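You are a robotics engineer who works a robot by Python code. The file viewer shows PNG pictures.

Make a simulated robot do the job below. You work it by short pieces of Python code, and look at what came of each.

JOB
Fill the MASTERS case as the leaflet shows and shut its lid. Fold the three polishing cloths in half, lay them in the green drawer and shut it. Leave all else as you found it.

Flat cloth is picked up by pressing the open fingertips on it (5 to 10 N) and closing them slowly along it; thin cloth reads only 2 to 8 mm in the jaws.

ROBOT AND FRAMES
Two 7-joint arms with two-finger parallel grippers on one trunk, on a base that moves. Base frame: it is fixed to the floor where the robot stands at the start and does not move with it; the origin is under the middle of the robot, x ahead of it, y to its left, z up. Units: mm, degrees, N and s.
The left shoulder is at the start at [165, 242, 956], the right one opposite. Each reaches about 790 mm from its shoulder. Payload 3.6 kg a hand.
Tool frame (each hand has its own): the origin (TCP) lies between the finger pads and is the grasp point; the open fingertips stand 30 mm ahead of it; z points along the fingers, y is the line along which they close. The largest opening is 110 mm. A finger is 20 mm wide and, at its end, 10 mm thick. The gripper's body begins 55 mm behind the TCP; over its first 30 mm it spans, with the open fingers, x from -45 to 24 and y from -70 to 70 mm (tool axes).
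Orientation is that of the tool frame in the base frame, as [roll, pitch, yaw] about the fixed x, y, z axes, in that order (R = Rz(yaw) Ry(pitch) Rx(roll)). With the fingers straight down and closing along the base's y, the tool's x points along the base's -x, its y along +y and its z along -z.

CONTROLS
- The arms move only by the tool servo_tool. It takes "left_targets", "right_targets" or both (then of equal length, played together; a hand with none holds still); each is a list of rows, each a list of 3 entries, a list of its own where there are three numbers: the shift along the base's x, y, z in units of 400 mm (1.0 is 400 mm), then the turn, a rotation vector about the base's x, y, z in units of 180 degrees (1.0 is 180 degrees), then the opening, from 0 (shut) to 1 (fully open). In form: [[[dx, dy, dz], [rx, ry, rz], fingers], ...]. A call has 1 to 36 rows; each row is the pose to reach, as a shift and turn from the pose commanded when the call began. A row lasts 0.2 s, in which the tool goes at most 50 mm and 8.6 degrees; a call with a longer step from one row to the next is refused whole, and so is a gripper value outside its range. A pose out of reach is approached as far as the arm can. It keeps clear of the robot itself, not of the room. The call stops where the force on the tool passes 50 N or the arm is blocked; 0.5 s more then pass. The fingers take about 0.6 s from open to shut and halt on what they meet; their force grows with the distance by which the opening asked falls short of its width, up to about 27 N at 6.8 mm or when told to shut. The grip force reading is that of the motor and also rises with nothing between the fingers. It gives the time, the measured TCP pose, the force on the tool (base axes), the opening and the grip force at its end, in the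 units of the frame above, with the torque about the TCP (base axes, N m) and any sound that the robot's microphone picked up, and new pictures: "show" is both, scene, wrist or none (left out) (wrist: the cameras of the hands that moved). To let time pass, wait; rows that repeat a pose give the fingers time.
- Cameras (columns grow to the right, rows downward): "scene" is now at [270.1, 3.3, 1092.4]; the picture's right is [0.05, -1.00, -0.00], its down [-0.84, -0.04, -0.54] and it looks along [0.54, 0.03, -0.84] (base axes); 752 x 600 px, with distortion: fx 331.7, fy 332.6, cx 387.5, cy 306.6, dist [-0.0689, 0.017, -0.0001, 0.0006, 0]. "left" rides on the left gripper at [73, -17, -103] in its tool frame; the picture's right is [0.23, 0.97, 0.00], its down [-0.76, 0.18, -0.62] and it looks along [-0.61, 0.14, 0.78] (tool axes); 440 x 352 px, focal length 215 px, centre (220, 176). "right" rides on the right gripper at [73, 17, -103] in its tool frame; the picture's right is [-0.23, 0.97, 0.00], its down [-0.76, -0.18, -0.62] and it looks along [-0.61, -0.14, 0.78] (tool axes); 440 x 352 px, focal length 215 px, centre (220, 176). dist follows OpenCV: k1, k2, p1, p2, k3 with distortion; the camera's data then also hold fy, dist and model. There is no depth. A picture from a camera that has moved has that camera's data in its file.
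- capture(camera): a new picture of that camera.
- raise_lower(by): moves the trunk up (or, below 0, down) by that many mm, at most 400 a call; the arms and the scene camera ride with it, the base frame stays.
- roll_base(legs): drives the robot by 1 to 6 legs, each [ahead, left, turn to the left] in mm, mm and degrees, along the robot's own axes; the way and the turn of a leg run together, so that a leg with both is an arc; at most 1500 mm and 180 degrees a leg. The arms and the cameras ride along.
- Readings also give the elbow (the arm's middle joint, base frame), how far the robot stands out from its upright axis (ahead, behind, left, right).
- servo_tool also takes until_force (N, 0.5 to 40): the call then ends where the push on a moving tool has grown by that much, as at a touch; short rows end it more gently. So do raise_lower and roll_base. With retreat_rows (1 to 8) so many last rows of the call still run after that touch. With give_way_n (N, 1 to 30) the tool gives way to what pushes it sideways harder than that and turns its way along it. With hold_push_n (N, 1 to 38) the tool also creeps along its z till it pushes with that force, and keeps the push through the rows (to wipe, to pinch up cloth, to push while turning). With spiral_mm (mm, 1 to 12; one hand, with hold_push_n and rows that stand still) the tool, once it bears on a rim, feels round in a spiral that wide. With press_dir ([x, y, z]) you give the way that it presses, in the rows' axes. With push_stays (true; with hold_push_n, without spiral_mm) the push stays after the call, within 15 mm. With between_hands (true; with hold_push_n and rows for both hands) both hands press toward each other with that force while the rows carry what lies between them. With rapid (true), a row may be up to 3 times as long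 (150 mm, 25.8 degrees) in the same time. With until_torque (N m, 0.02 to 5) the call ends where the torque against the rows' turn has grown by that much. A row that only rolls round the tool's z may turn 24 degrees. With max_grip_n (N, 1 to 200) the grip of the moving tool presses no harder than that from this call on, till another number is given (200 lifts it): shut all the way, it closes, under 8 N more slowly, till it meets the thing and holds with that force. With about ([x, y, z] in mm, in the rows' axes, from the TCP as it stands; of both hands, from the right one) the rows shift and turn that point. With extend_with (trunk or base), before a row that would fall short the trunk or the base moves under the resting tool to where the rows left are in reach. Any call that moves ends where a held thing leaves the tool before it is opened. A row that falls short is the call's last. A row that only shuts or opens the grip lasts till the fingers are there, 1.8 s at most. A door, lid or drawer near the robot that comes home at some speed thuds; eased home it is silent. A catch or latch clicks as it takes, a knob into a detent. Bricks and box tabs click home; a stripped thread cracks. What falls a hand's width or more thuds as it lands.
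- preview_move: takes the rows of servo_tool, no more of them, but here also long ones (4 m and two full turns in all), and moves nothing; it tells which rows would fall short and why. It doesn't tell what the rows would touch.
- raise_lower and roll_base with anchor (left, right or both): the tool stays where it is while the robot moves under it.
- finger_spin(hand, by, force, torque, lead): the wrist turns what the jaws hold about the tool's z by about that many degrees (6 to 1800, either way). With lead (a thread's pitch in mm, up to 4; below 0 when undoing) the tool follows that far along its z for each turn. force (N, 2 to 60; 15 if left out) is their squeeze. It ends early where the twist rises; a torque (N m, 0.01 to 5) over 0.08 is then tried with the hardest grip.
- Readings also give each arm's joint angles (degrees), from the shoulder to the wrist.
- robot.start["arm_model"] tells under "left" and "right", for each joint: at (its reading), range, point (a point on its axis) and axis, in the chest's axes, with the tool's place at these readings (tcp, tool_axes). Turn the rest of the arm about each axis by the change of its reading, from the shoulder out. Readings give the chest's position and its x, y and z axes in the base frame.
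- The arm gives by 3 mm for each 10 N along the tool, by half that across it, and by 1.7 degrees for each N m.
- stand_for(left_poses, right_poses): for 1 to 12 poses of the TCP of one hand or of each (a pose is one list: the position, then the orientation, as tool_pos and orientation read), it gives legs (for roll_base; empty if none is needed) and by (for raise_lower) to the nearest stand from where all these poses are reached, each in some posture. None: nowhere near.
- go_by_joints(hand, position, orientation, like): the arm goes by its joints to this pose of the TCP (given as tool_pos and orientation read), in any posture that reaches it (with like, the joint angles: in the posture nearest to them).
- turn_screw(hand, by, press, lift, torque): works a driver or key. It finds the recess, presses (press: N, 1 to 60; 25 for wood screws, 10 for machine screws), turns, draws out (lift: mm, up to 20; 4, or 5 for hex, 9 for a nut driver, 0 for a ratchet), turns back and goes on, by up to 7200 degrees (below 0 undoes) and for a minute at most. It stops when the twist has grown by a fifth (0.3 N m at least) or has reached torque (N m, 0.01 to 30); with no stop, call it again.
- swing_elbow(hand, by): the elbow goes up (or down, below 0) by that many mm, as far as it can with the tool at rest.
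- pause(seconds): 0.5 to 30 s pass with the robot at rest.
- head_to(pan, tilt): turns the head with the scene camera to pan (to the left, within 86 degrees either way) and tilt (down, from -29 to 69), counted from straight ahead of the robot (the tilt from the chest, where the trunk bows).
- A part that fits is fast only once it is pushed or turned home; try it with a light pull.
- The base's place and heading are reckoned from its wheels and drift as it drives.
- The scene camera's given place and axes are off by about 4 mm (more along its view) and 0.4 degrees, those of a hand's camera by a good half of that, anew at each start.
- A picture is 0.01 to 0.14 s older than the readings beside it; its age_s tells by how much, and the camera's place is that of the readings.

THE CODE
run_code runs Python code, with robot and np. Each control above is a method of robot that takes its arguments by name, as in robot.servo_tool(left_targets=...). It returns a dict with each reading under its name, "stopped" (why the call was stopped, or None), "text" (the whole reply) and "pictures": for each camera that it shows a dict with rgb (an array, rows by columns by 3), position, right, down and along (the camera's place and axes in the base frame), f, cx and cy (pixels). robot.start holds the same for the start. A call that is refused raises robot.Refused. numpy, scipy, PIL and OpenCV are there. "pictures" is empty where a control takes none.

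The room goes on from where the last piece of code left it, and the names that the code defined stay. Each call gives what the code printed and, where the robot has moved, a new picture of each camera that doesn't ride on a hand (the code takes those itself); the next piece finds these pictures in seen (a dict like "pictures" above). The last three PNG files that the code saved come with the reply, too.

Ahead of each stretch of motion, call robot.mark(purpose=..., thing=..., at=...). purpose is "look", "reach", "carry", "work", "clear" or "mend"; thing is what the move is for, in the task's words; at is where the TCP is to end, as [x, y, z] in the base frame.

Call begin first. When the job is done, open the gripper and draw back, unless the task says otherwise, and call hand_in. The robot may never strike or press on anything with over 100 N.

Request:
begin()

```text
The code runs in /workdir/runs/start0.
time: 0.0
left_tool_pos: [406.3, 77.6, 858.1]
left_orientation: [179.5, -0.1, 180.0]
left_wrist_force: [0.0, 0.0, 0.0]
left_wrist_torque: [0.0, 0.0, 0.0]
left_opening: 110.0
left_gripper_force: 0.1
left_joint angles: [127.9, 27.9, -83.1, 130.2, -109.1, 113.3, -113.8]
left_elbow: [444.9, 361.9, 1028.9]
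right_tool_pos: [398.4, -261.8, 897.9]
right_orientation: [179.8, 0.0, -179.7]
right_wrist_force: [0.0, 0.0, 0.0]
right_wrist_torque: [0.0, 0.0, 0.0]
right_opening: 110.0
right_gripper_force: 0.0
right_joint angles: [120.9, 66.9, -64.6, 138.6, -116.1, 138.2, -156.3]
right_elbow: [310.1, -518.0, 986.0]
trunk travel left (down, up): [-78.0, 685.0]
robot x, y, heading: [0.4, -1.1, -0.1]
stands out: [510.0, 270.0, 430.0, 580.0]
chest position: [147.8, -0.1, 964.1]
chest axes: [[0.9124, 0.0, -0.4092], [0.0, 1.0, 0.0001], [0.4092, -0.0001, 0.9124]]
head pan, tilt: [2.8, 57.4]
at 0 s; pictures: scene
```

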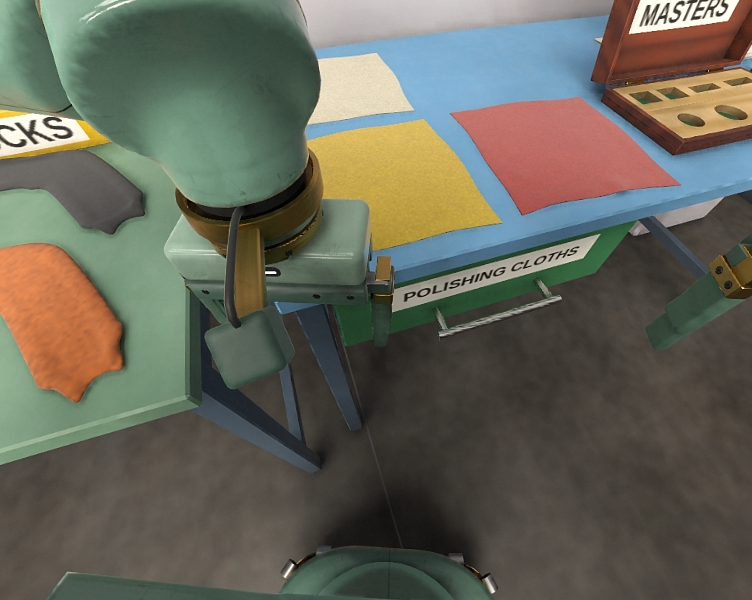

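```python
import json, os
from PIL import Image
print(robot.start.keys())
for k,v in robot.start.items():
    if k not in ('pictures','text'): print(k, v)
def sv(p,name,scale=1):
    im=Image.fromarray(p['rgb'])
    if scale!=1: im=im.resize((int(im.width*scale),int(im.height*scale)),Image.LANCZOS)
    im.save(name)
for c in ['left','right','scene']:
    r=robot.capture(camera=c)
    p=r['pictures'][c]
    print({k:v for k,v in p.items() if k!='rgb'})
    sv(p,c+'.png',2)
print(os.getcwd(), os.listdir('.'))
```

```text
dict_keys(['stopped', 'text', 'time', 'left_tool_pos', 'left_orientation', 'left_wrist_force', 'left_wrist_torque', 'left_opening', 'left_gripper_force', 'left_joint angles', 'left_elbow', 'right_tool_pos', 'right_orientation', 'right_wrist_force', 'right_wrist_torque', 'right_opening', 'right_gripper_force', 'right_joint angles', 'right_elbow', 'trunk travel left (down, up)', 'robot x, y, heading', 'stands out', 'chest position', 'chest axes', 'head pan, tilt', 'pictures', 'arm_model'])
stopped None
time 0.0
left_tool_pos [406.3, 77.6, 858.1]
left_orientation [179.5, -0.1, 180.0]
left_wrist_force [0.0, 0.0, 0.0]
left_wrist_torque [0.0, 0.0, 0.0]
left_opening 110.0
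left_gripper_force 0.1
left_joint angles [127.9, 27.9, -83.1, 130.2, -109.1, 113.3, -113.8]
left_elbow [444.9, 361.9, 1028.9]
right_tool_pos [398.4, -261.8, 897.9]
right_orientation [179.8, 0.0, -179.7]
right_wrist_force [0.0, 0.0, 0.0]
right_wrist_torque [0.0, 0.0, 0.0]
right_opening 110.0
right_gripper_force 0.0
right_joint angles [120.9, 66.9, -64.6, 138.6, -116.1, 138.2, -156.3]
right_elbow [310.1, -518.0, 986.0]
trunk travel left (down, up) [-78.0, 685.0]
robot x, y, heading [0.4, -1.1, -0.1]
stands out [510.0, 270.0, 430.0, 580.0]
chest position [147.8, -0.1, 964.1]
chest axes [[0.9124, 0.0, -0.4092], [0.0, 1.0, 0.0001], [0.4092, -0.0001, 0.9124]]
head pan, tilt [2.8, 57.4]
arm_model {'left': {'at': [127.87, 27.9, -83.06, 130.21, -109.13, 113.27, -113.83], 'range': [[-66.0, 170.0], [-23.0, 147.0], [-147.0, 147.0], [2.0, 144.0], [-164.0, 164.0], [-164.0, 164.0], [-172.0, 172.0]], 'point': [[19.2, 173.8, 0.0], [19.2, 241.8, 0.0], [84.5, 285.6, 50.9], [245.3, 362.2, 180.5], [245.4, 266.6, 194.3], [201.0, 76.2, 182.6], [223.4, 76.6, 132.4]], 'axis': [[0.0, -1.0, 0.0001], [-0.6144, 0.0001, 0.789], [-0.6973, -0.468, -0.5429], [0.6545, -0.1069, -0.7484], [0.227, 0.9721, 0.0596], [0.5178, 0.3456, 0.7826], [-0.4082, -0.0081, 0.9129]], 'slides': [False, False, False, False, False, False, False], 'tcp': [278.5, 77.7, 9.2], 'tool_axes': [[-0.9129, 0.0002, -0.4082], [-0.0031, 1.0, 0.0075], [0.4082, 0.0081, -0.9129]]}, 'right': {'at': [120.95, 66.88, -64.63, 138.57, -116.14, 138.17, -156.28], 'range': [[-66.0, 170.0], [-23.0, 147.0], [-147.0, 147.0], [2.0, 144.0], [-164.0, 164.0], [-164.0, 164.0], [-172.0, 172.0]], 'point': [[19.2, -173.6, 0.1], [19.2, -241.6, 0.1], [50.7, -327.7, 19.0], [138.5, -518.2, 86.4], [162.5, -443.0, 142.2], [176.8, -262.0, 215.5], [199.4, -261.8, 165.4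]], 'axis': [[0.0, -1.0, 0.0001], [0.5149, -0.0001, -0.8573], [0.3365, -0.9197, 0.2022], [-0.8031, -0.1682, 0.5717], [0.0731, 0.9243, 0.3746], [-0.1167, 0.7928, -0.5982], [0.4105, 0.0033, -0.9118]], 'slides': [False, False, False, False, False, False, False], 'tcp': [254.8, -261.4, 42.3], 'tool_axes': [[-0.9118, -0.0046, -0.4106], [-0.0055, 1.0, 0.0011], [0.4105, 0.0033, -0.9118]]}}
{'position': array([333. ,  59.2, 960.2]), 'right': array([-0.2263,  0.9741,  0.0055]), 'down': array([0.7619, 0.1734, 0.6241]), 'along': array([ 0.6069,  0.1454, -0.7814]), 'f': 214.6, 'cx': 220.0, 'cy': 176.0, 'age_s': 0.036}
{'position': array([ 325.5, -244.7, 1000.6]), 'right': array([0.2237, 0.9747, 0.0013]), 'down': array([ 0.7608, -0.1754,  0.6249]), 'along': array([ 0.6093, -0.1388, -0.7807]), 'f': 214.6, 'cx': 220.0, 'cy': 176.0, 'age_s': 0.05}
{'position': array([ 270.1,    3.3, 1092.4]), 'right': array([ 4.930e-02, -9.988e-01, -1.000e-04]), 'down': array([-0.8418, -0.0414, -0.5382]), 'along': array([ 0.5376,  0.0266, -0.8428]), 'f': 331.7, 'cx': 387.5, 'cy': 306.6, 'fy': 332.6, 'dist': array([-0.0689,  0.017 , -0.0001,  0.0006,  0.    ]), 'model': 'radial', 'age_s': 0.048}
/workdir/runs/start0 ['now.json', '.link', '.new', '.mark', 'scene.png', '.shown', 'printed.txt', 'left.png', 'pics', 'right.png']
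at 0 s; pictures: left.png, right.png, scene.png
```

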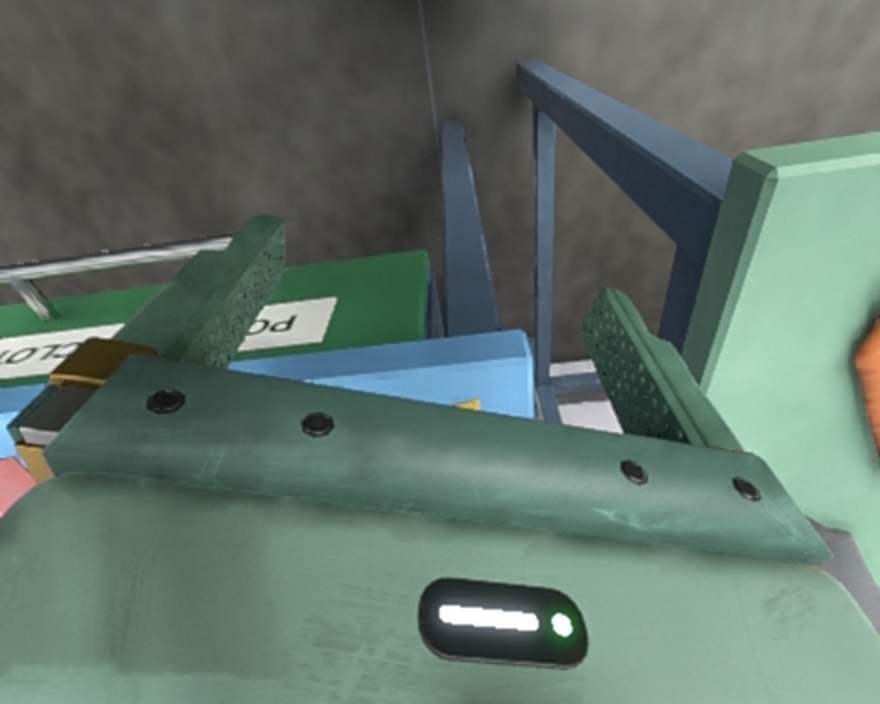

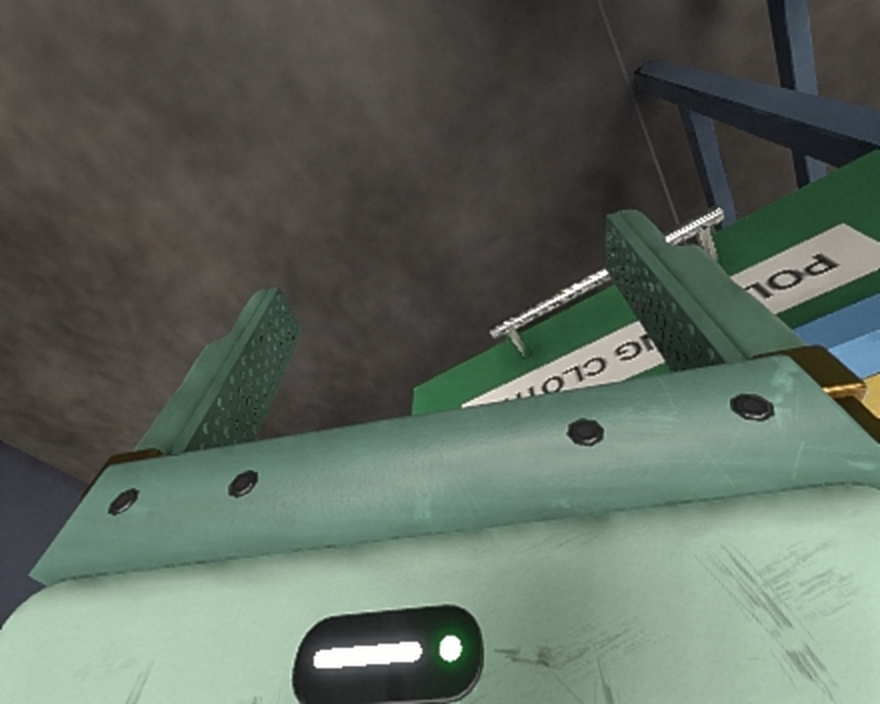

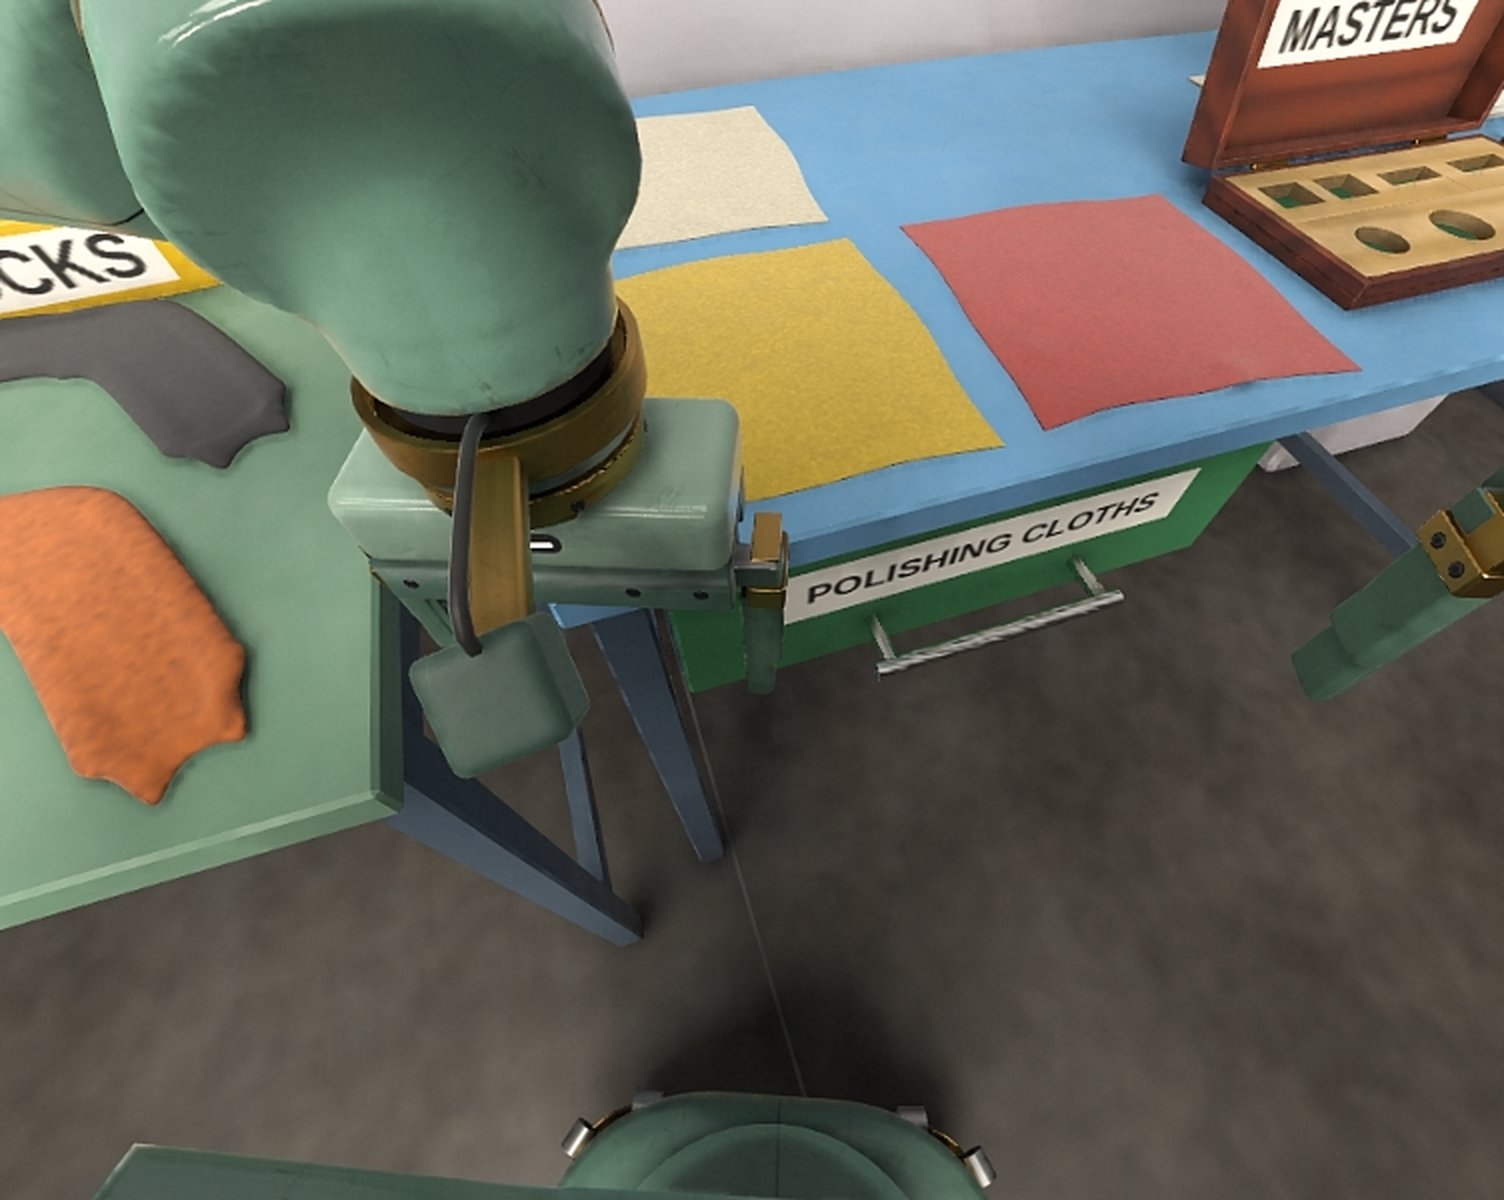

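```python
P0=robot.capture(camera='scene')['pictures']['scene']
robot.mark(purpose='look',thing='MASTERS case and leaflet',at=[398,-262,898])
r=robot.head_to(pan=-42,tilt=33)
print(r['text'])
P1=r['pictures']['scene']
sv(P1,'s1.png',2)
```

```text
time: 1.5
left_tool_pos: [406.5, 77.3, 858.0]
left_orientation: [179.5, -0.1, 180.0]
left_wrist_force: [-0.3, -0.2, -0.1]
left_wrist_torque: [0.02, -0.03, 0.0]
left_opening: 110.0
left_gripper_force: 0.1
left_joint angles: [127.9, 27.9, -83.1, 130.1, -109.1, 113.3, -113.9]
left_elbow: [446.0, 362.0, 1028.0]
right_tool_pos: [398.6, -262.0, 897.8]
right_orientation: [179.8, 0.0, -179.7]
right_wrist_force: [0.1, 0.1, 0.2]
right_wrist_torque: [-0.01, 0.02, 0.0]
right_opening: 110.0
right_gripper_force: 0.1
right_joint angles: [120.9, 66.9, -64.7, 138.5, -116.2, 138.2, -156.4]
right_elbow: [309.1, -518.0, 985.8]
trunk travel left (down, up): [-78.0, 685.0]
robot x, y, heading: [0.4, -1.1, -0.1]
stands out: [510.0, 270.0, 430.0, 580.0]
chest position: [147.8, -0.1, 964.1]
chest axes: [[0.9124, 0.0, -0.4092], [0.0, 1.0, 0.0001], [0.4092, -0.0001, 0.9124]]
head pan, tilt: [-42.1, 33.0]
at 2 s; pictures: scene, s1.png
```

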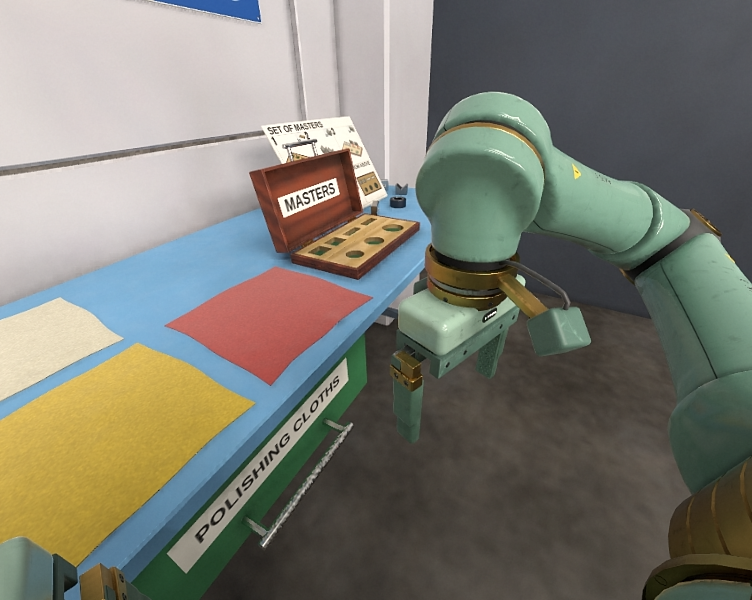

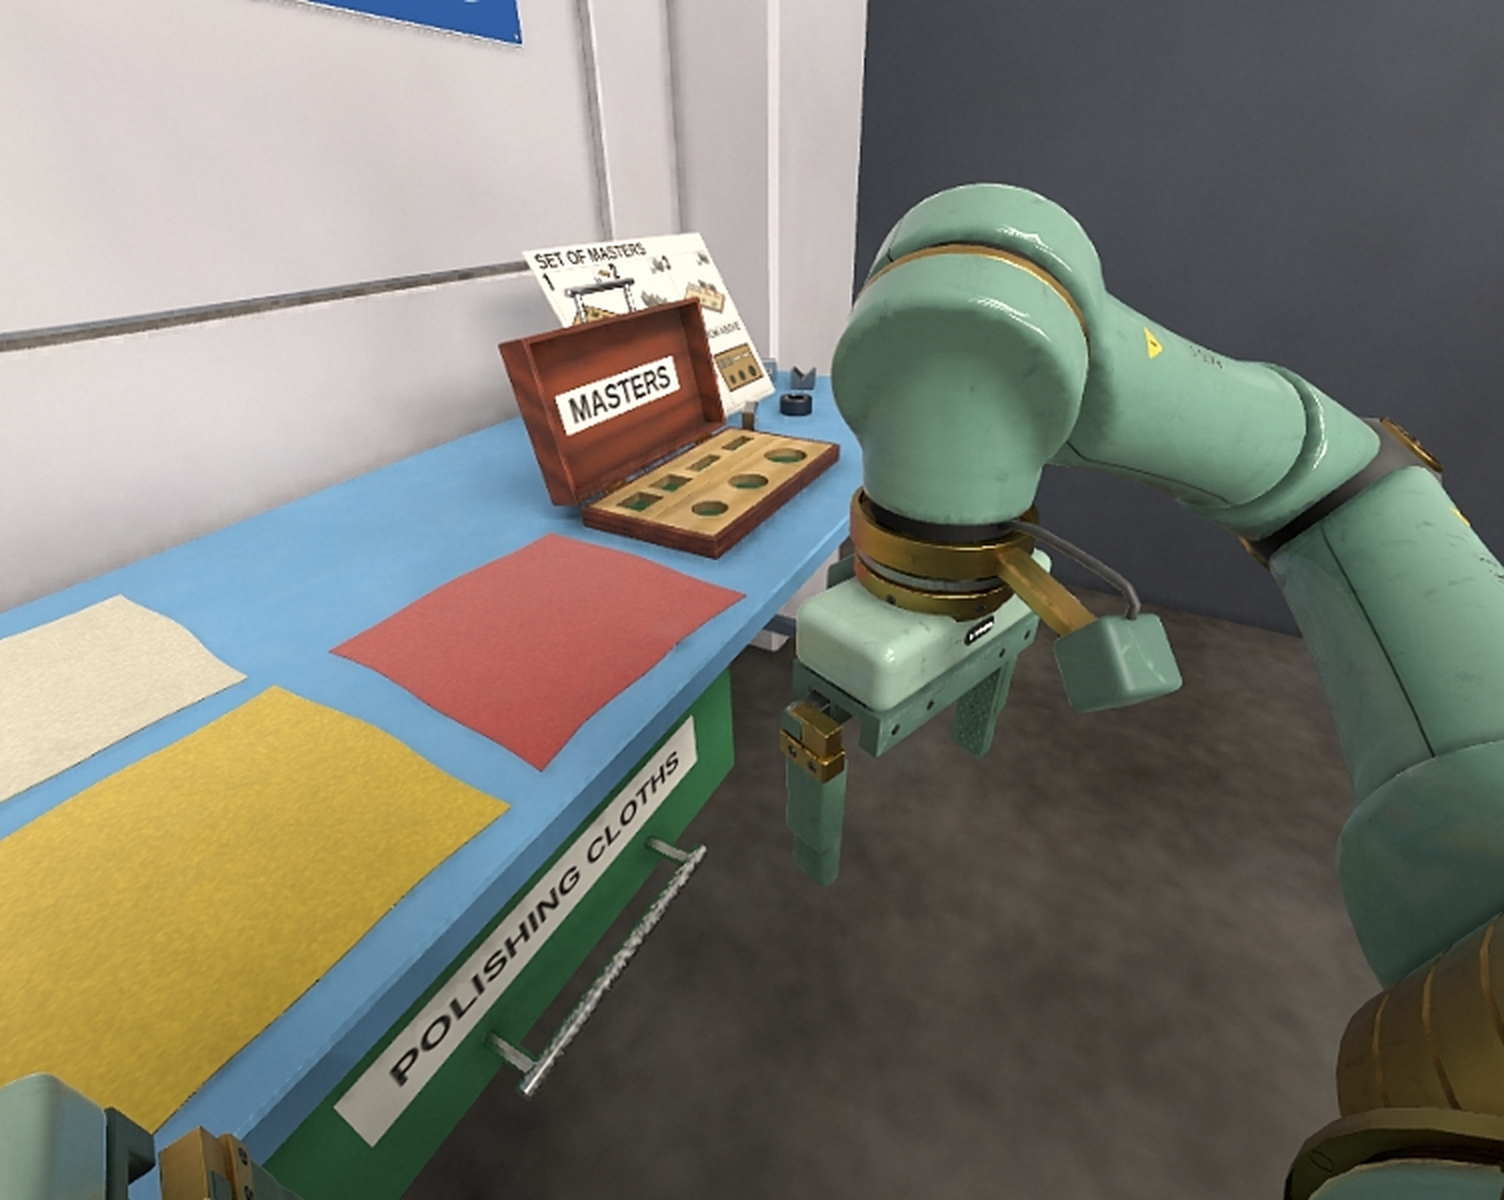

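```python
import cv2
from scipy.spatial.transform import Rotation as Rot
def ray(p,u,v):
    fx=p['f']; fy=p.get('fy',fx)
    if 'dist' in p:
        K=np.array([[fx,0,p['cx']],[0,fy,p['cy']],[0,0,1.]])
        x,y=cv2.undistortPointsIter(np.array([[[u,v]]],float),K,np.array(p['dist'],float),None,None,(3,50,1e-9))[0,0]
    else:
        x=(u-p['cx'])/fx; y=(v-p['cy'])/fy
    d=np.array(p['along'])+x*np.array(p['right'])+y*np.array(p['down'])
    return np.array(p['position'],float), d/np.linalg.norm(d)
def onz(p,u,v,z):
    o,d=ray(p,u,v); return o+d*(z-o[2])/d[2]
def proj(p,X):
    X=np.atleast_2d(np.array(X,float))-np.array(p['position'])
    c=np.stack([X@np.array(p['right']),X@np.array(p['down']),X@np.array(p['along'])],1)
    x=c[:,0]/c[:,2]; y=c[:,1]/c[:,2]
    if 'dist' in p:
        k1,k2,p1,p2,k3=p['dist']; r2=x*x+y*y
        f=1+k1*r2+k2*r2**2+k3*r2**3
        x,y=x*f+2*p1*x*y+p2*(r2+2*x*x), y*f+p1*(r2+2*y*y)+2*p2*x*y
    return np.stack([p['cx']+p['f']*x,p['cy']+p.get('fy',p['f'])*y],1)
def tri(obs):
    A=np.zeros((3,3));b=np.zeros(3);R=[]
    for p,u,v in obs:
        o,d=ray(p,u,v);M=np.eye(3)-np.outer(d,d);A+=M;b+=M@o;R.append((o,M))
    X=np.linalg.solve(A,b)
    return X.round(1),[round(float(np.linalg.norm(M@(X-o))),1) for o,M in R]
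def crop(p,box,scale,name):
    im=Image.fromarray(p['rgb']).crop(box)
    im=im.resize((int(im.width*scale),int(im.height*scale)),Image.LANCZOS); im.save(name)
PL0=robot.capture(camera='left')['pictures']['left']
PR0=robot.capture(camera='right')['pictures']['right']
print(P1['position'],P0['position'])
print('handle L',tri([(P0,440,335),(P1,263.5,545),(PR0,361,106.5)]))
print('handle R',tri([(P0,560.5,298),(P1,351,425),(PR0,246.5,166)]))
print('drawer bottom L',tri([(P0,346,346),(PL0,214,126)]))
print('drawer bottom R',tri([(P0,596,273),(P1,366,382),(PR0,207,194)]))
for n,a,b in [('red fl',(522,215),(271,385)),('red fr',(680.5,185),(372.5,298)),('red bl',(451,113.5),(165,325.5)),('red br',(580,97),(276,266)),('y fr',(502,222.5),(255,402.5)),('y br',(424.5,119),(137,343)),('w fr',(414,110),(123,339)),('w br',(377,53),(60,297.5))]:
    print(n,tri([(P0,*a),(P1,*b)]))
print('tab corner',tri([(P0,279,313),(PL0,263,166)]))
crop(P1,(240,100,440,290),6,'c.png')
```

```text
[ 266.9  -60.5 1127.1] [ 270.1    3.3 1092.4]
handle L (array([492.6, -60.3, 675.2]), [0.3, 1.3, 1.6])
handle R (array([ 564. , -248.3,  675.9]), [0.8, 2.9, 2.2])
drawer bottom L (array([540. ,  95.7, 522.5]), [1.2, 1.2])
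drawer bottom R (array([ 648.8, -348.5,  639.9]), [1.3, 2.5, 2.6])
red fl (array([ 598.1, -151.4,  805.2]), [0.8, 0.8])
red fr (array([ 658.8, -377.5,  819.1]), [1.0, 1.0])
red bl (array([833. , -74.6, 811. ]), [0.6, 0.6])
red br (array([ 919.9, -317.2,  808.1]), [1.6, 1.6])
y fr (array([ 580. , -122.2,  808.4]), [0.3, 0.3])
y br (array([805.8, -29.8, 814.5]), [0.5, 0.5])
w fr (array([840.4, -13.4, 810.7]), [1.1, 1.1])
w br (array([1087.9,   65.8,  807.8]), [1.0, 1.0])
tab corner (array([500.8, 165.2, 702.5]), [0.3, 0.3])
at 2 s; pictures: c.png
```

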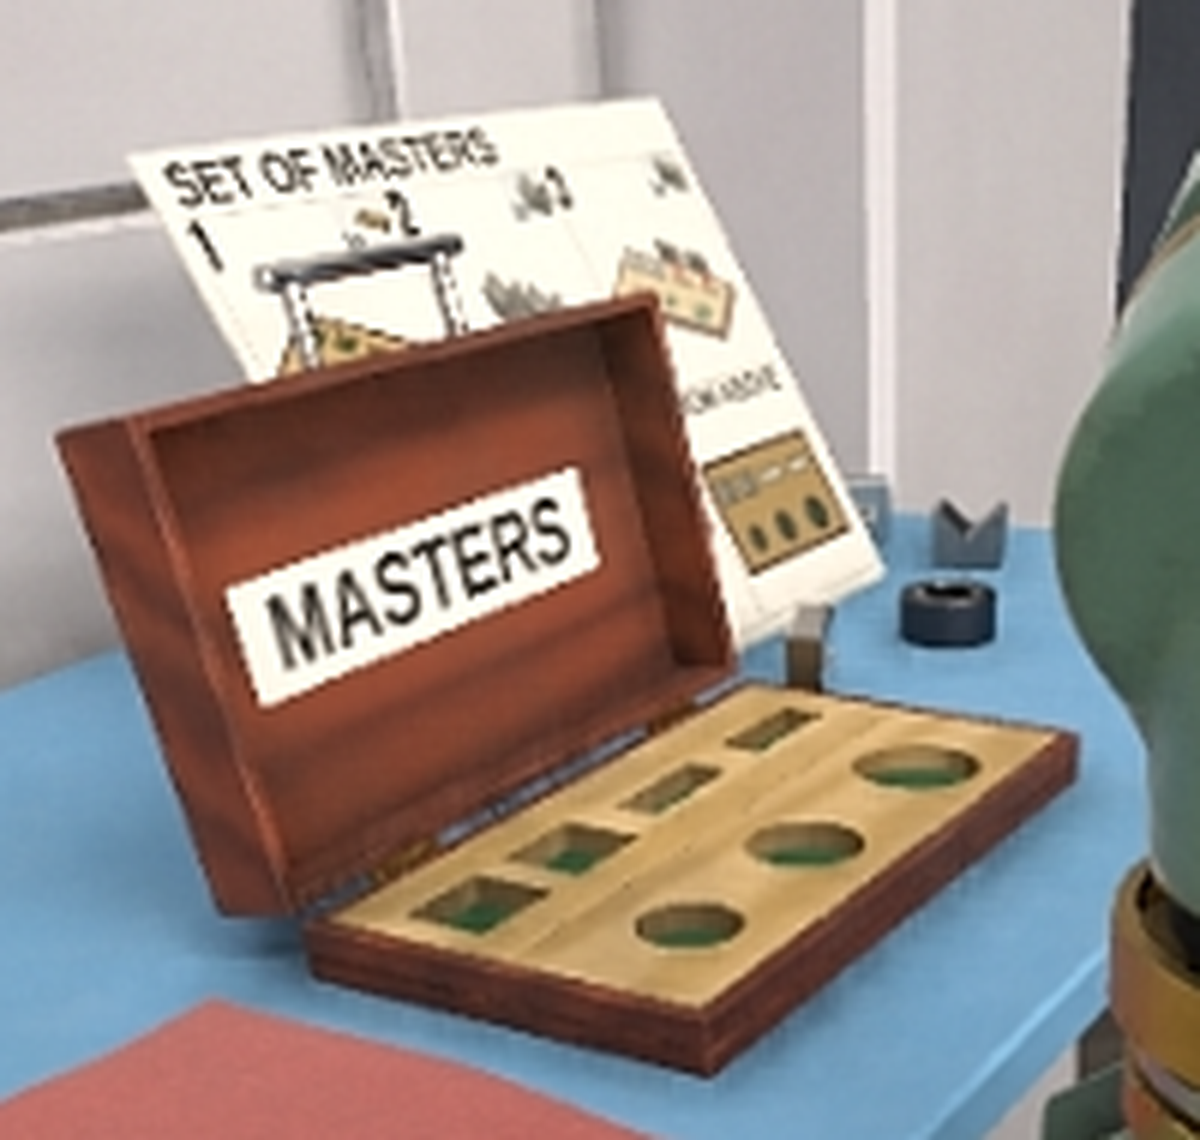

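```python
Z=808
for n,p,uv in [('edge1',P0,(400,268)),('edge2',P0,(600,213)),('edge3',P0,(745,180)),('edge4',P1,(120,560)),('edge5',P1,(410,270)),('back1',P0,(330,47)),('back2',P0,(600,16)),('back3',P1,(5,302)),('back4',P1,(255,208)),
  ('case fl bot',P1,(358,279)),('case bl bot',P1,(292,263)),('case fr bot',P1,(419,230)),('ring',P1,(398,206)),('V',P1,(401,194)),('end',P1,(410,187)),('leaf br',P1,(387,197)),('block',P1,(374,215))]:
    X=onz(p,*uv,Z); a=np.radians(20.5)
    print(n,X.round(0),'depth %.0f  left %.0f'%(X[0]*np.cos(a)+X[1]*np.sin(a), -X[0]*np.sin(a)+X[1]*np.cos(a)))
for n,p,uv in [('wall r1',P1,(600,311)),('wall r2',P1,(648,317)),('leg',P1,(385,325)),('legL',P0,(355,430)),('greenleg',P0,(315,470)),('base front',P0,(390,545))]:
    X=onz(p,*uv,0)
    print(n,X.round(0),'depth %.0f  left %.0f'%(X[0]*np.cos(a)+X[1]*np.sin(a), -X[0]*np.sin(a)+X[1]*np.cos(a)))
for n,p,uv in [('green corner',P0,(190,397)),('green e',P0,(0,450)),('green e2',P0,(187,290))]:
  for z in (808,760):
    X=onz(p,*uv,z)
    print(n,X.round(0),'depth %.0f  left %.0f'%(X[0]*np.cos(a)+X[1]*np.sin(a), -X[0]*np.sin(a)+X[1]*np.cos(a)))
print(tri([(P0,190,397),(PL0,386,88)]))
```

```text
edge1 [502.   1. 808.] depth 471  left -175
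edge2 [ 607. -254.  808.] depth 480  left -451
edge3 [ 697. -500.  808.] depth 477  left -712
edge4 [493.  37. 808.] depth 475  left -138
edge5 [ 705. -521.  808.] depth 478  left -735
back1 [1121.  172.  808.] depth 1110  left -231
back2 [1395. -508.  808.] depth 1129  left -964
back3 [1139.  150.  808.] depth 1120  left -259
back4 [1378. -465.  808.] depth 1128  left -918
case fl bot [ 748. -414.  808.] depth 555  left -649
case bl bot [ 906. -351.  808.] depth 726  left -646
case fr bot [ 860. -713.  808.] depth 556  left -969
ring [1065. -828.  808.] depth 708  left -1149
V [1171. -945.  808.] depth 766  left -1295
end [ 1227. -1049.   808.] depth 782  left -1412
leaf br [1174. -877.  808.] depth 793  left -1233
block [1045. -706.  808.] depth 731  left -1027
wall r1 [  625. -2179.     0.] depth -178  left -2260
wall r2 [  391. -2338.     0.] depth -453  left -2327
leg [ 1420. -1083.     0.] depth 951  left -1512
legL [497. 118.   0.] depth 507  left -63
greenleg [373. 228.   0.] depth 429  left 83
base front [194.  -7.   0.] depth 180  left -75
green corner [348. 183. 808.] depth 390  left 50
green corner [361. 213. 760.] depth 413  left 73
green e [292. 332. 808.] depth 390  left 209
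green e [296. 388. 760.] depth 413  left 260
green e2 [462. 229. 808.] depth 513  left 53
green e2 [494. 268. 760.] depth 557  left 77
(array([352.4, 193.1, 792.4]), [0.3, 0.3])
at 2 s; pictures: none, as the robot has not moved
```

```python
robot.mark(purpose='reach',thing='MASTERS case',at=[398,-262,1150])
r=robot.raise_lower(by=260)
print(r['text'])
P2=robot.capture(camera='scene')['pictures']['scene']
print(P2['position'],P2['along'])
sv(P2,'s1.png',2)
```

```text
time: 5.3
left_tool_pos: [406.4, 77.6, 1117.5]
left_orientation: [179.5, 0.1, 179.9]
left_wrist_force: [0.4, 0.0, -0.1]
left_wrist_torque: [0.01, 0.06, 0.0]
left_opening: 110.0
left_gripper_force: 0.0
left_joint angles: [119.3, 26.5, -99.9, 110.3, -102.4, 101.4, -130.6]
left_elbow: [332.9, 354.9, 1329.8]
right_tool_pos: [398.3, -261.1, 1157.0]
right_orientation: [179.9, 0.2, -179.8]
right_wrist_force: [-0.7, -0.1, 0.0]
right_wrist_torque: [0.03, -0.09, 0.0]
right_opening: 110.0
right_gripper_force: 0.1
right_joint angles: [114.9, 59.0, -87.4, 118.3, -117.6, 126.3, -163.7]
right_elbow: [236.9, -494.0, 1282.0]
trunk travel left (down, up): [-338.0, 425.0]
robot x, y, heading: [0.4, -1.1, -0.1]
stands out: [460.0, 270.0, 420.0, 560.0]
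chest position: [42.3, -0.1, 1224.4]
chest axes: [[0.9932, 0.0, -0.1163], [0.0, 1.0, 0.0001], [0.1163, -0.0001, 0.9932]]
head pan, tilt: [-42.1, 33.0]
[ 131.6  -60.6 1398.9] [ 0.6224 -0.5621 -0.5447]
at 5 s; pictures: scene, s1.png
```

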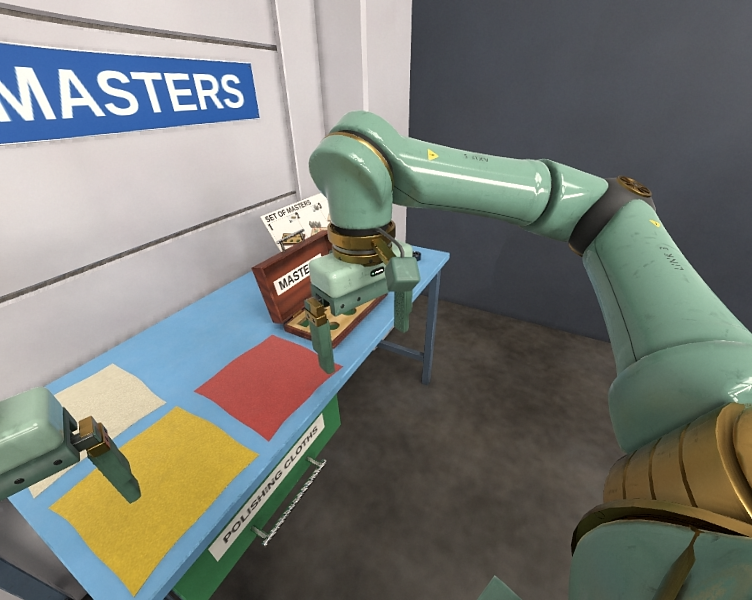

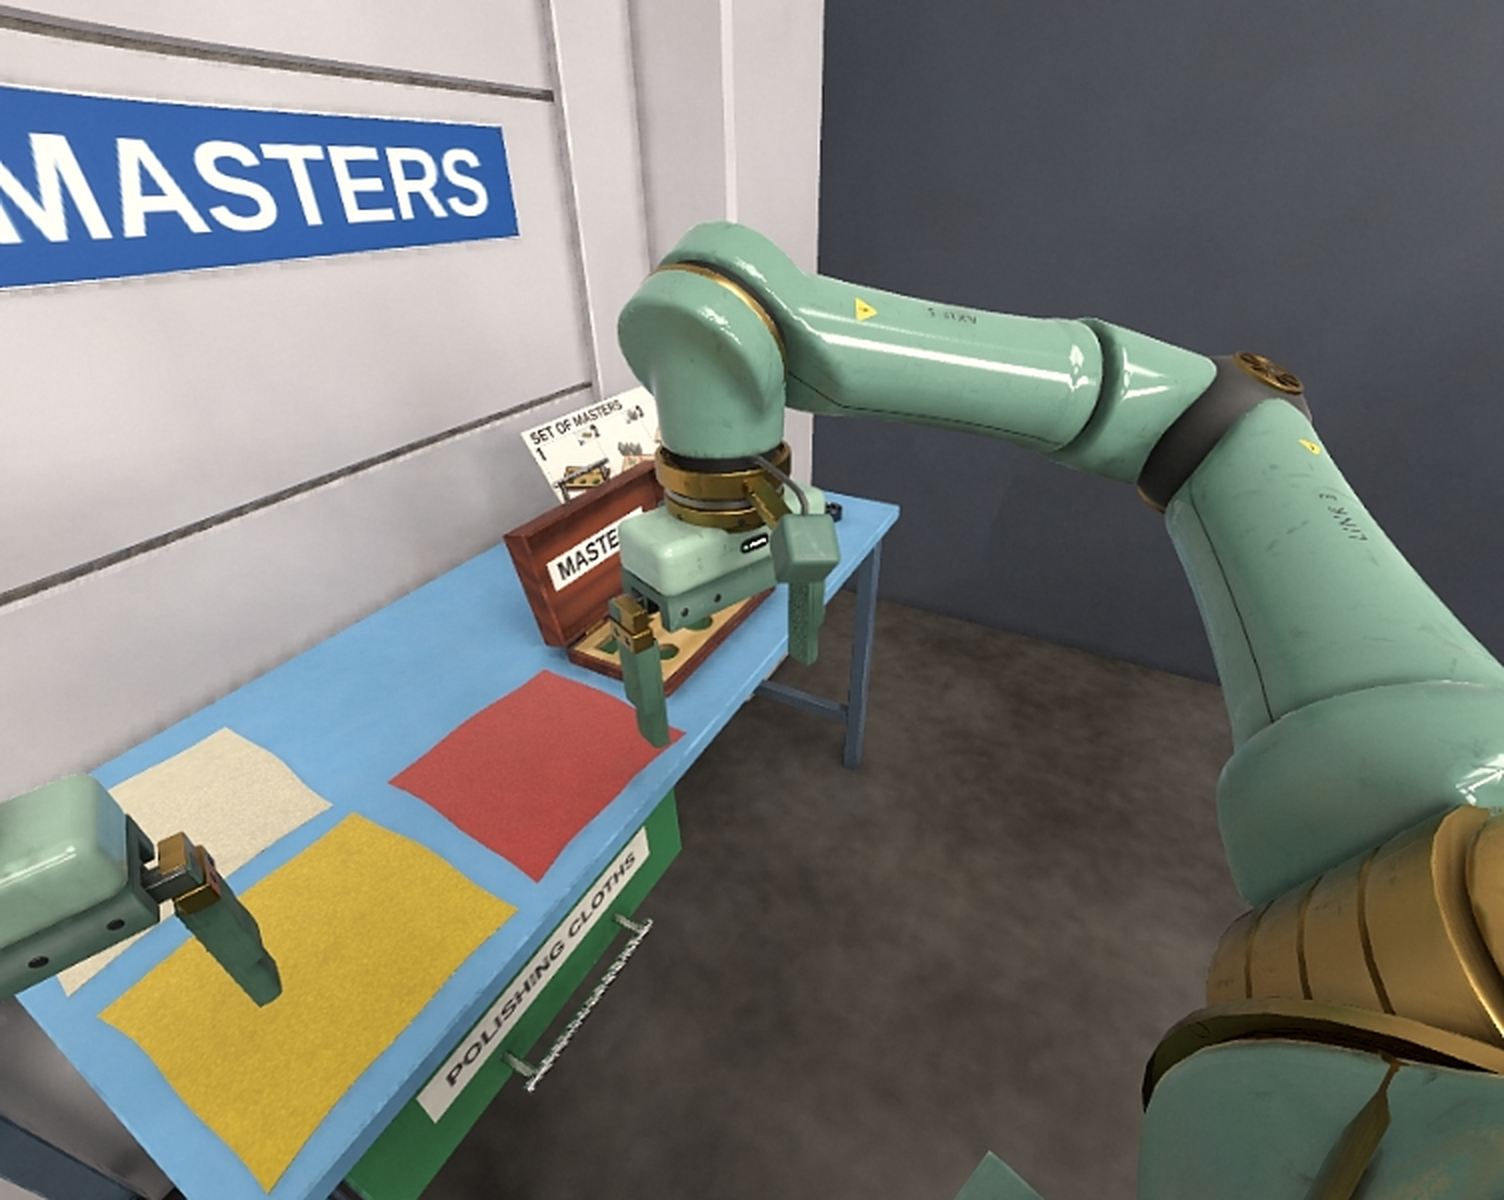

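```python
PL2=robot.capture(camera='left')['pictures']['left']
PR2=robot.capture(camera='right')['pictures']['right']
def dl(X): return np.array([X[0]*np.cos(a)+X[1]*np.sin(a), -X[0]*np.sin(a)+X[1]*np.cos(a),X[2]]).round(0)
for n,a0,b,c in [('red fl',(522,215),(271,385),(269,441)),('red fr',(680.5,185),(372.5,298),(342.5,366)),('red bl',(451,113.5),(165,325.5),(194,391.5)),('red br',(580,97),(276,266),(272.5,334.5)),('y fr',(502,222.5),(255,402.5),(259,455)),('y br',(424.5,119),(137,343),(177,405.5)),('w fr',(414,110),(123,339),(166,402.5)),('w br',(377,53),(60,297.5),(112,363.5))]:
    X,e=tri([(P0,*a0),(P1,*b),(P2,*c)]); print(n,X,e,dl(X))
for n,uv,z in [('bench fr',(450,252),808),('leg',(426,383),0),('wall',(430,298),0),('wall',(608,342),0),('y fl',(134,596),808),('y bl',(50,508),808),('w fl',(34,497),808)]:
    X=onz(P2,*uv,z); print(n,X.round(),dl(X))
sv(PL2,'left.png',2); sv(PR2,'right.png',2)
```

```text
red fl [ 603.1 -154.1  800.1] [1.3, 1.2, 1.5] [ 511. -356.  800.]
red fr [ 682.9 -399.6  801.2] [2.0, 2.8, 1.1] [ 500. -613.  801.]
red bl [843.9 -76.  805.3] [0.8, 1.2, 1.0] [ 764. -367.  805.]
red br [ 927.4 -321.4  804.2] [2.2, 1.3, 1.7] [ 756. -626.  804.]
y fr [ 582.5 -123.8  805.4] [0.9, 0.9, 1.5] [ 502. -320.  805.]
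y br [827.1 -31.  803. ] [0.8, 2.5, 2.2] [ 764. -319.  803.]
w fr [852.8 -13.8 804.3] [1.3, 1.7, 1.6] [ 794. -312.  804.]
w br [1103.5   67.5  802.2] [1.1, 1.3, 0.3] [1057. -323.  802.]
bench fr [  949. -1169.   808.] [  480. -1428.   808.]
leg [  986. -1130.     0.] [  528. -1404.     0.]
wall [ 1595. -1844.     0.] [  848. -2286.     0.]
wall [  395. -2324.     0.] [ -444. -2315.     0.]
y fl [485. 112. 808.] [494. -65. 808.]
y bl [723. 203. 808.] [749. -63. 808.]
w fl [767. 225. 808.] [798. -58. 808.]
at 5 s; pictures: left.png, right.png
```

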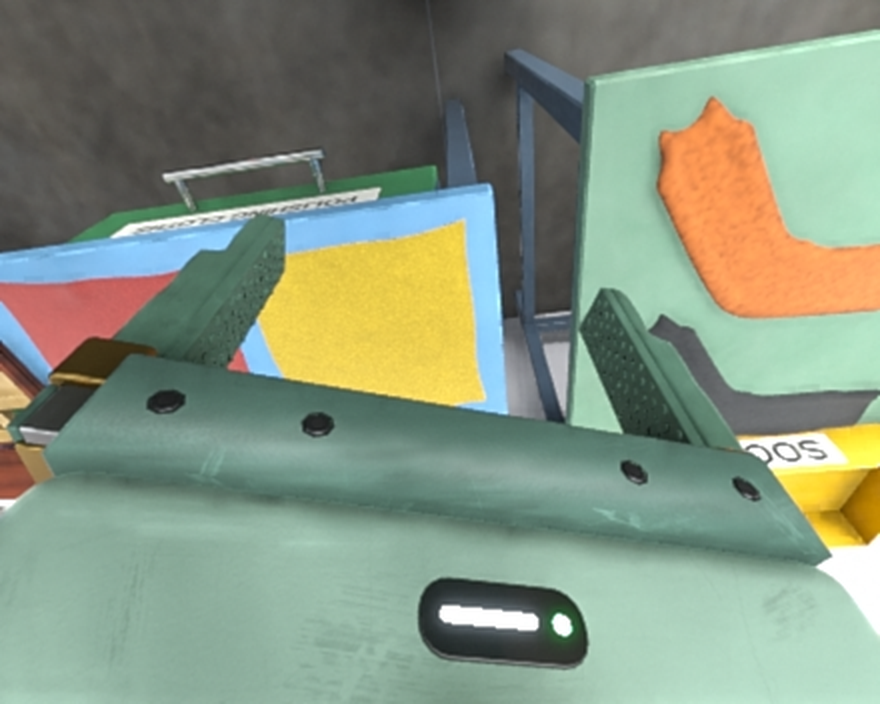

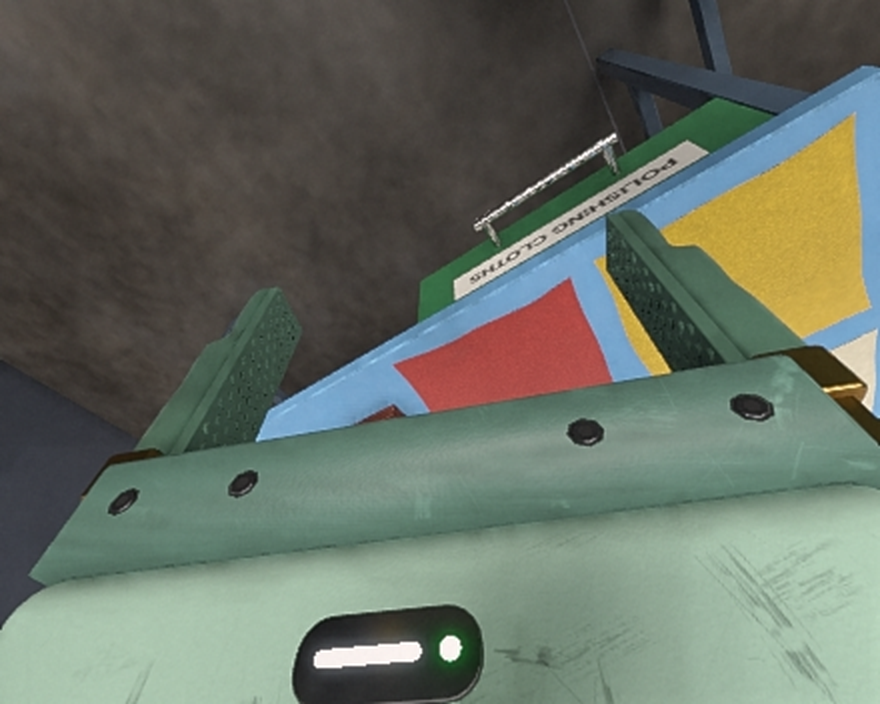

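```python
robot.mark(purpose='reach',thing='MASTERS case and its parts',at=[975,-880,1157])
r=robot.roll_base(legs=[[0,0,20.6],[210,-920,0]])
print(r['text'])
P3=r['pictures']['scene']
r=robot.head_to(pan=-10,tilt=38)
P4=r['pictures']['scene']
sv(P4,'s1.png',2)
```

```text
time: 11.8
left_tool_pos: [895.6, -560.1, 1118.2]
left_orientation: [179.5, 0.1, -157.7]
left_wrist_force: [-0.1, -0.1, 0.0]
left_wrist_torque: [0.02, -0.02, 0.0]
left_opening: 110.0
left_gripper_force: 0.2
left_joint angles: [119.3, 26.5, -99.9, 110.3, -102.4, 101.5, -130.6]
left_elbow: [721.9, -331.1, 1331.0]
right_tool_pos: [1017.5, -876.3, 1157.7]
right_orientation: [179.8, 0.2, -157.4]
right_wrist_force: [0.2, -0.1, 0.2]
right_wrist_torque: [0.01, 0.02, 0.0]
right_opening: 110.0
right_gripper_force: 0.0
right_joint angles: [115.0, 59.0, -87.4, 118.2, -117.6, 126.5, -163.8]
right_elbow: [957.0, -1153.0, 1282.0]
trunk travel left (down, up): [-338.0, 425.0]
robot x, y, heading: [548.8, -788.3, 22.3]
stands out: [460.0, 300.0, 420.0, 560.0]
chest position: [588.7, -771.0, 1224.5]
chest axes: [[0.9181, 0.3791, -0.1161], [-0.3816, 0.9243, 0.0004], [0.1074, 0.0439, 0.9932]]
head pan, tilt: [-42.1, 33.0]
at 13 s; pictures: scene, s1.png
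```

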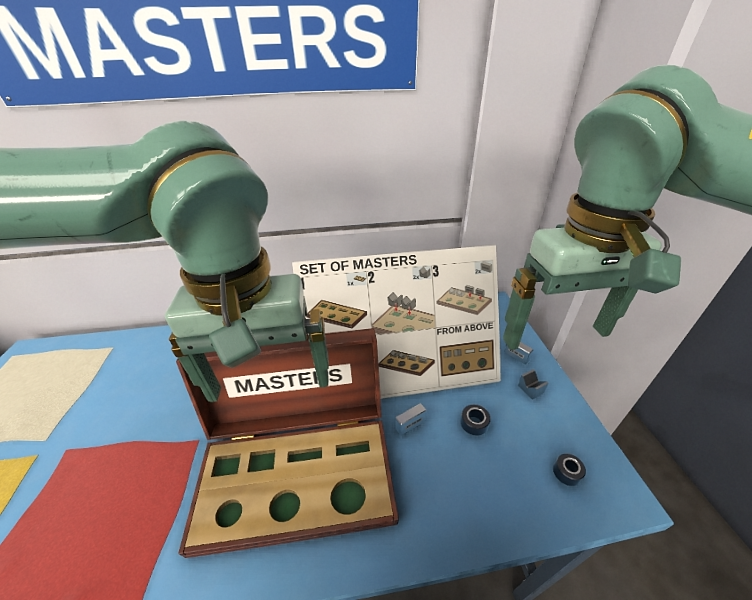

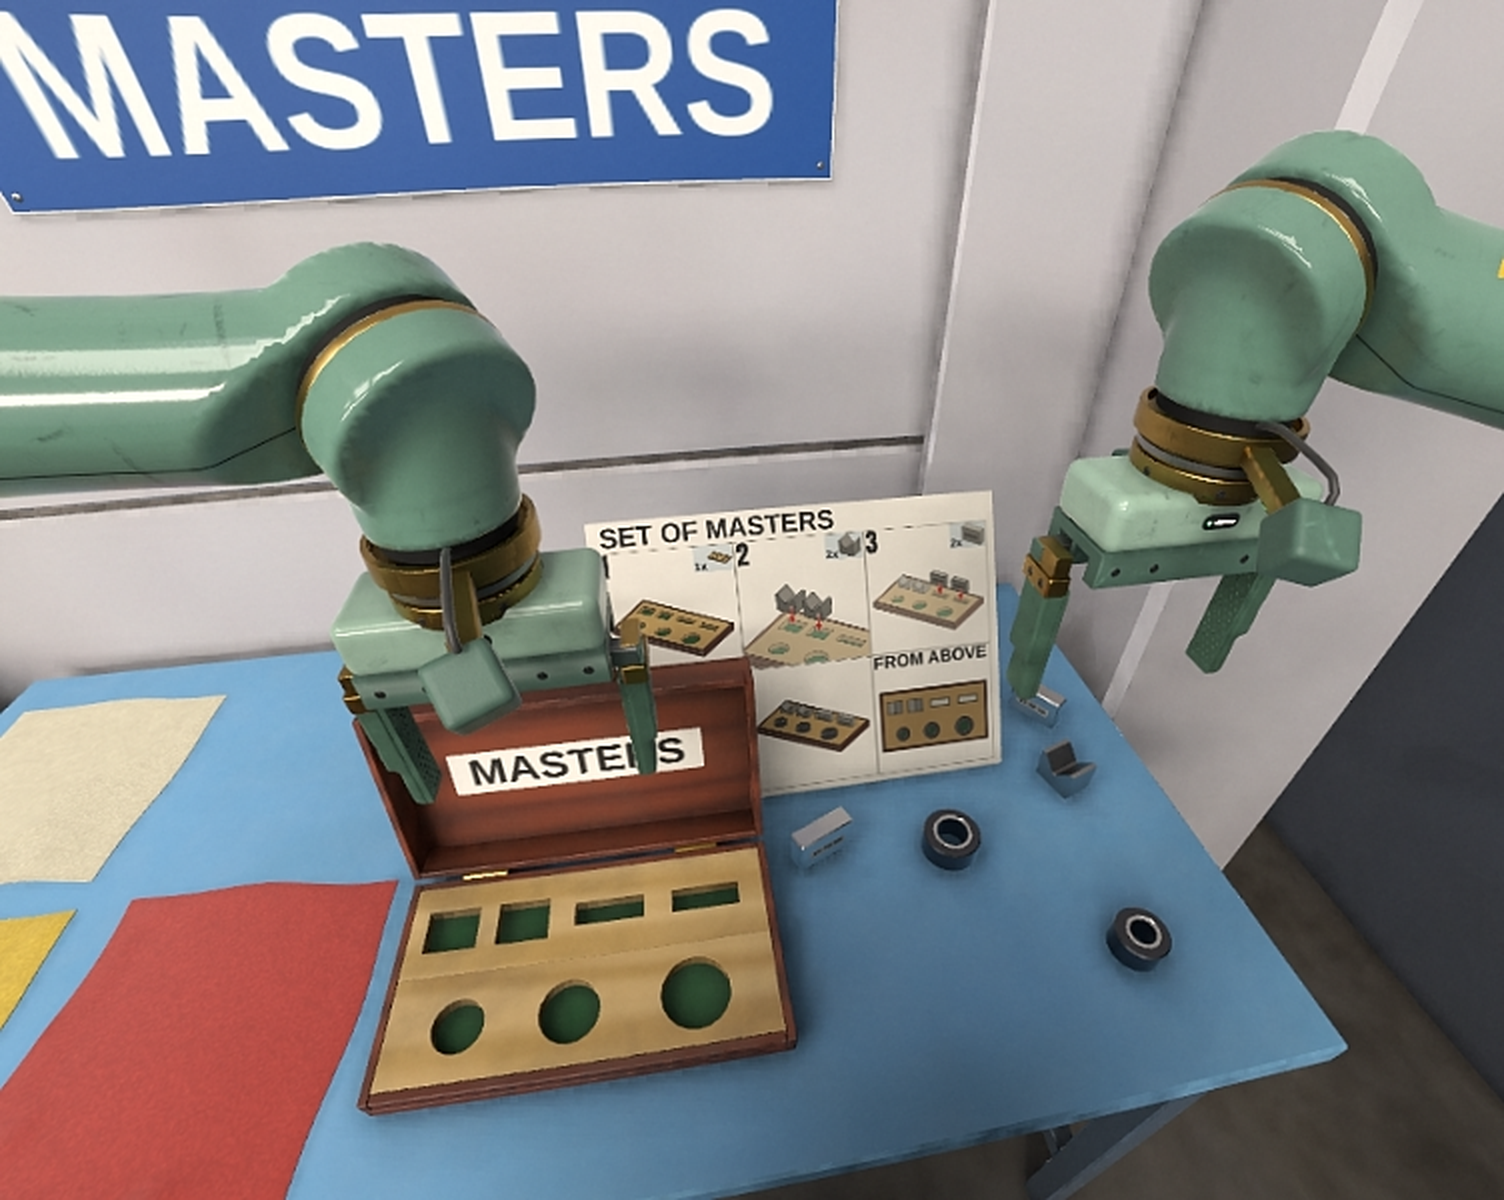

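```python
def avg(cam,n=6):
    ps=[robot.capture(camera=cam)['pictures'][cam] for i in range(n)]
    p=dict(ps[-1]); p['rgb']=np.mean([q['rgb'].astype(float) for q in ps],0).round().astype(np.uint8); return p
P4=avg('scene')
crop(P4,(285,240,505,405),6,'c.png')
sv(P3,'s1.png',2)
PR4=avg('right'); PL4=avg('left')
im=np.vstack([PL4['rgb'],PR4['rgb']]); Image.fromarray(im).resize((880,1408),Image.LANCZOS).save('h.png')
```

```text
at 13 s; pictures: c.png, s1.png, h.png
```

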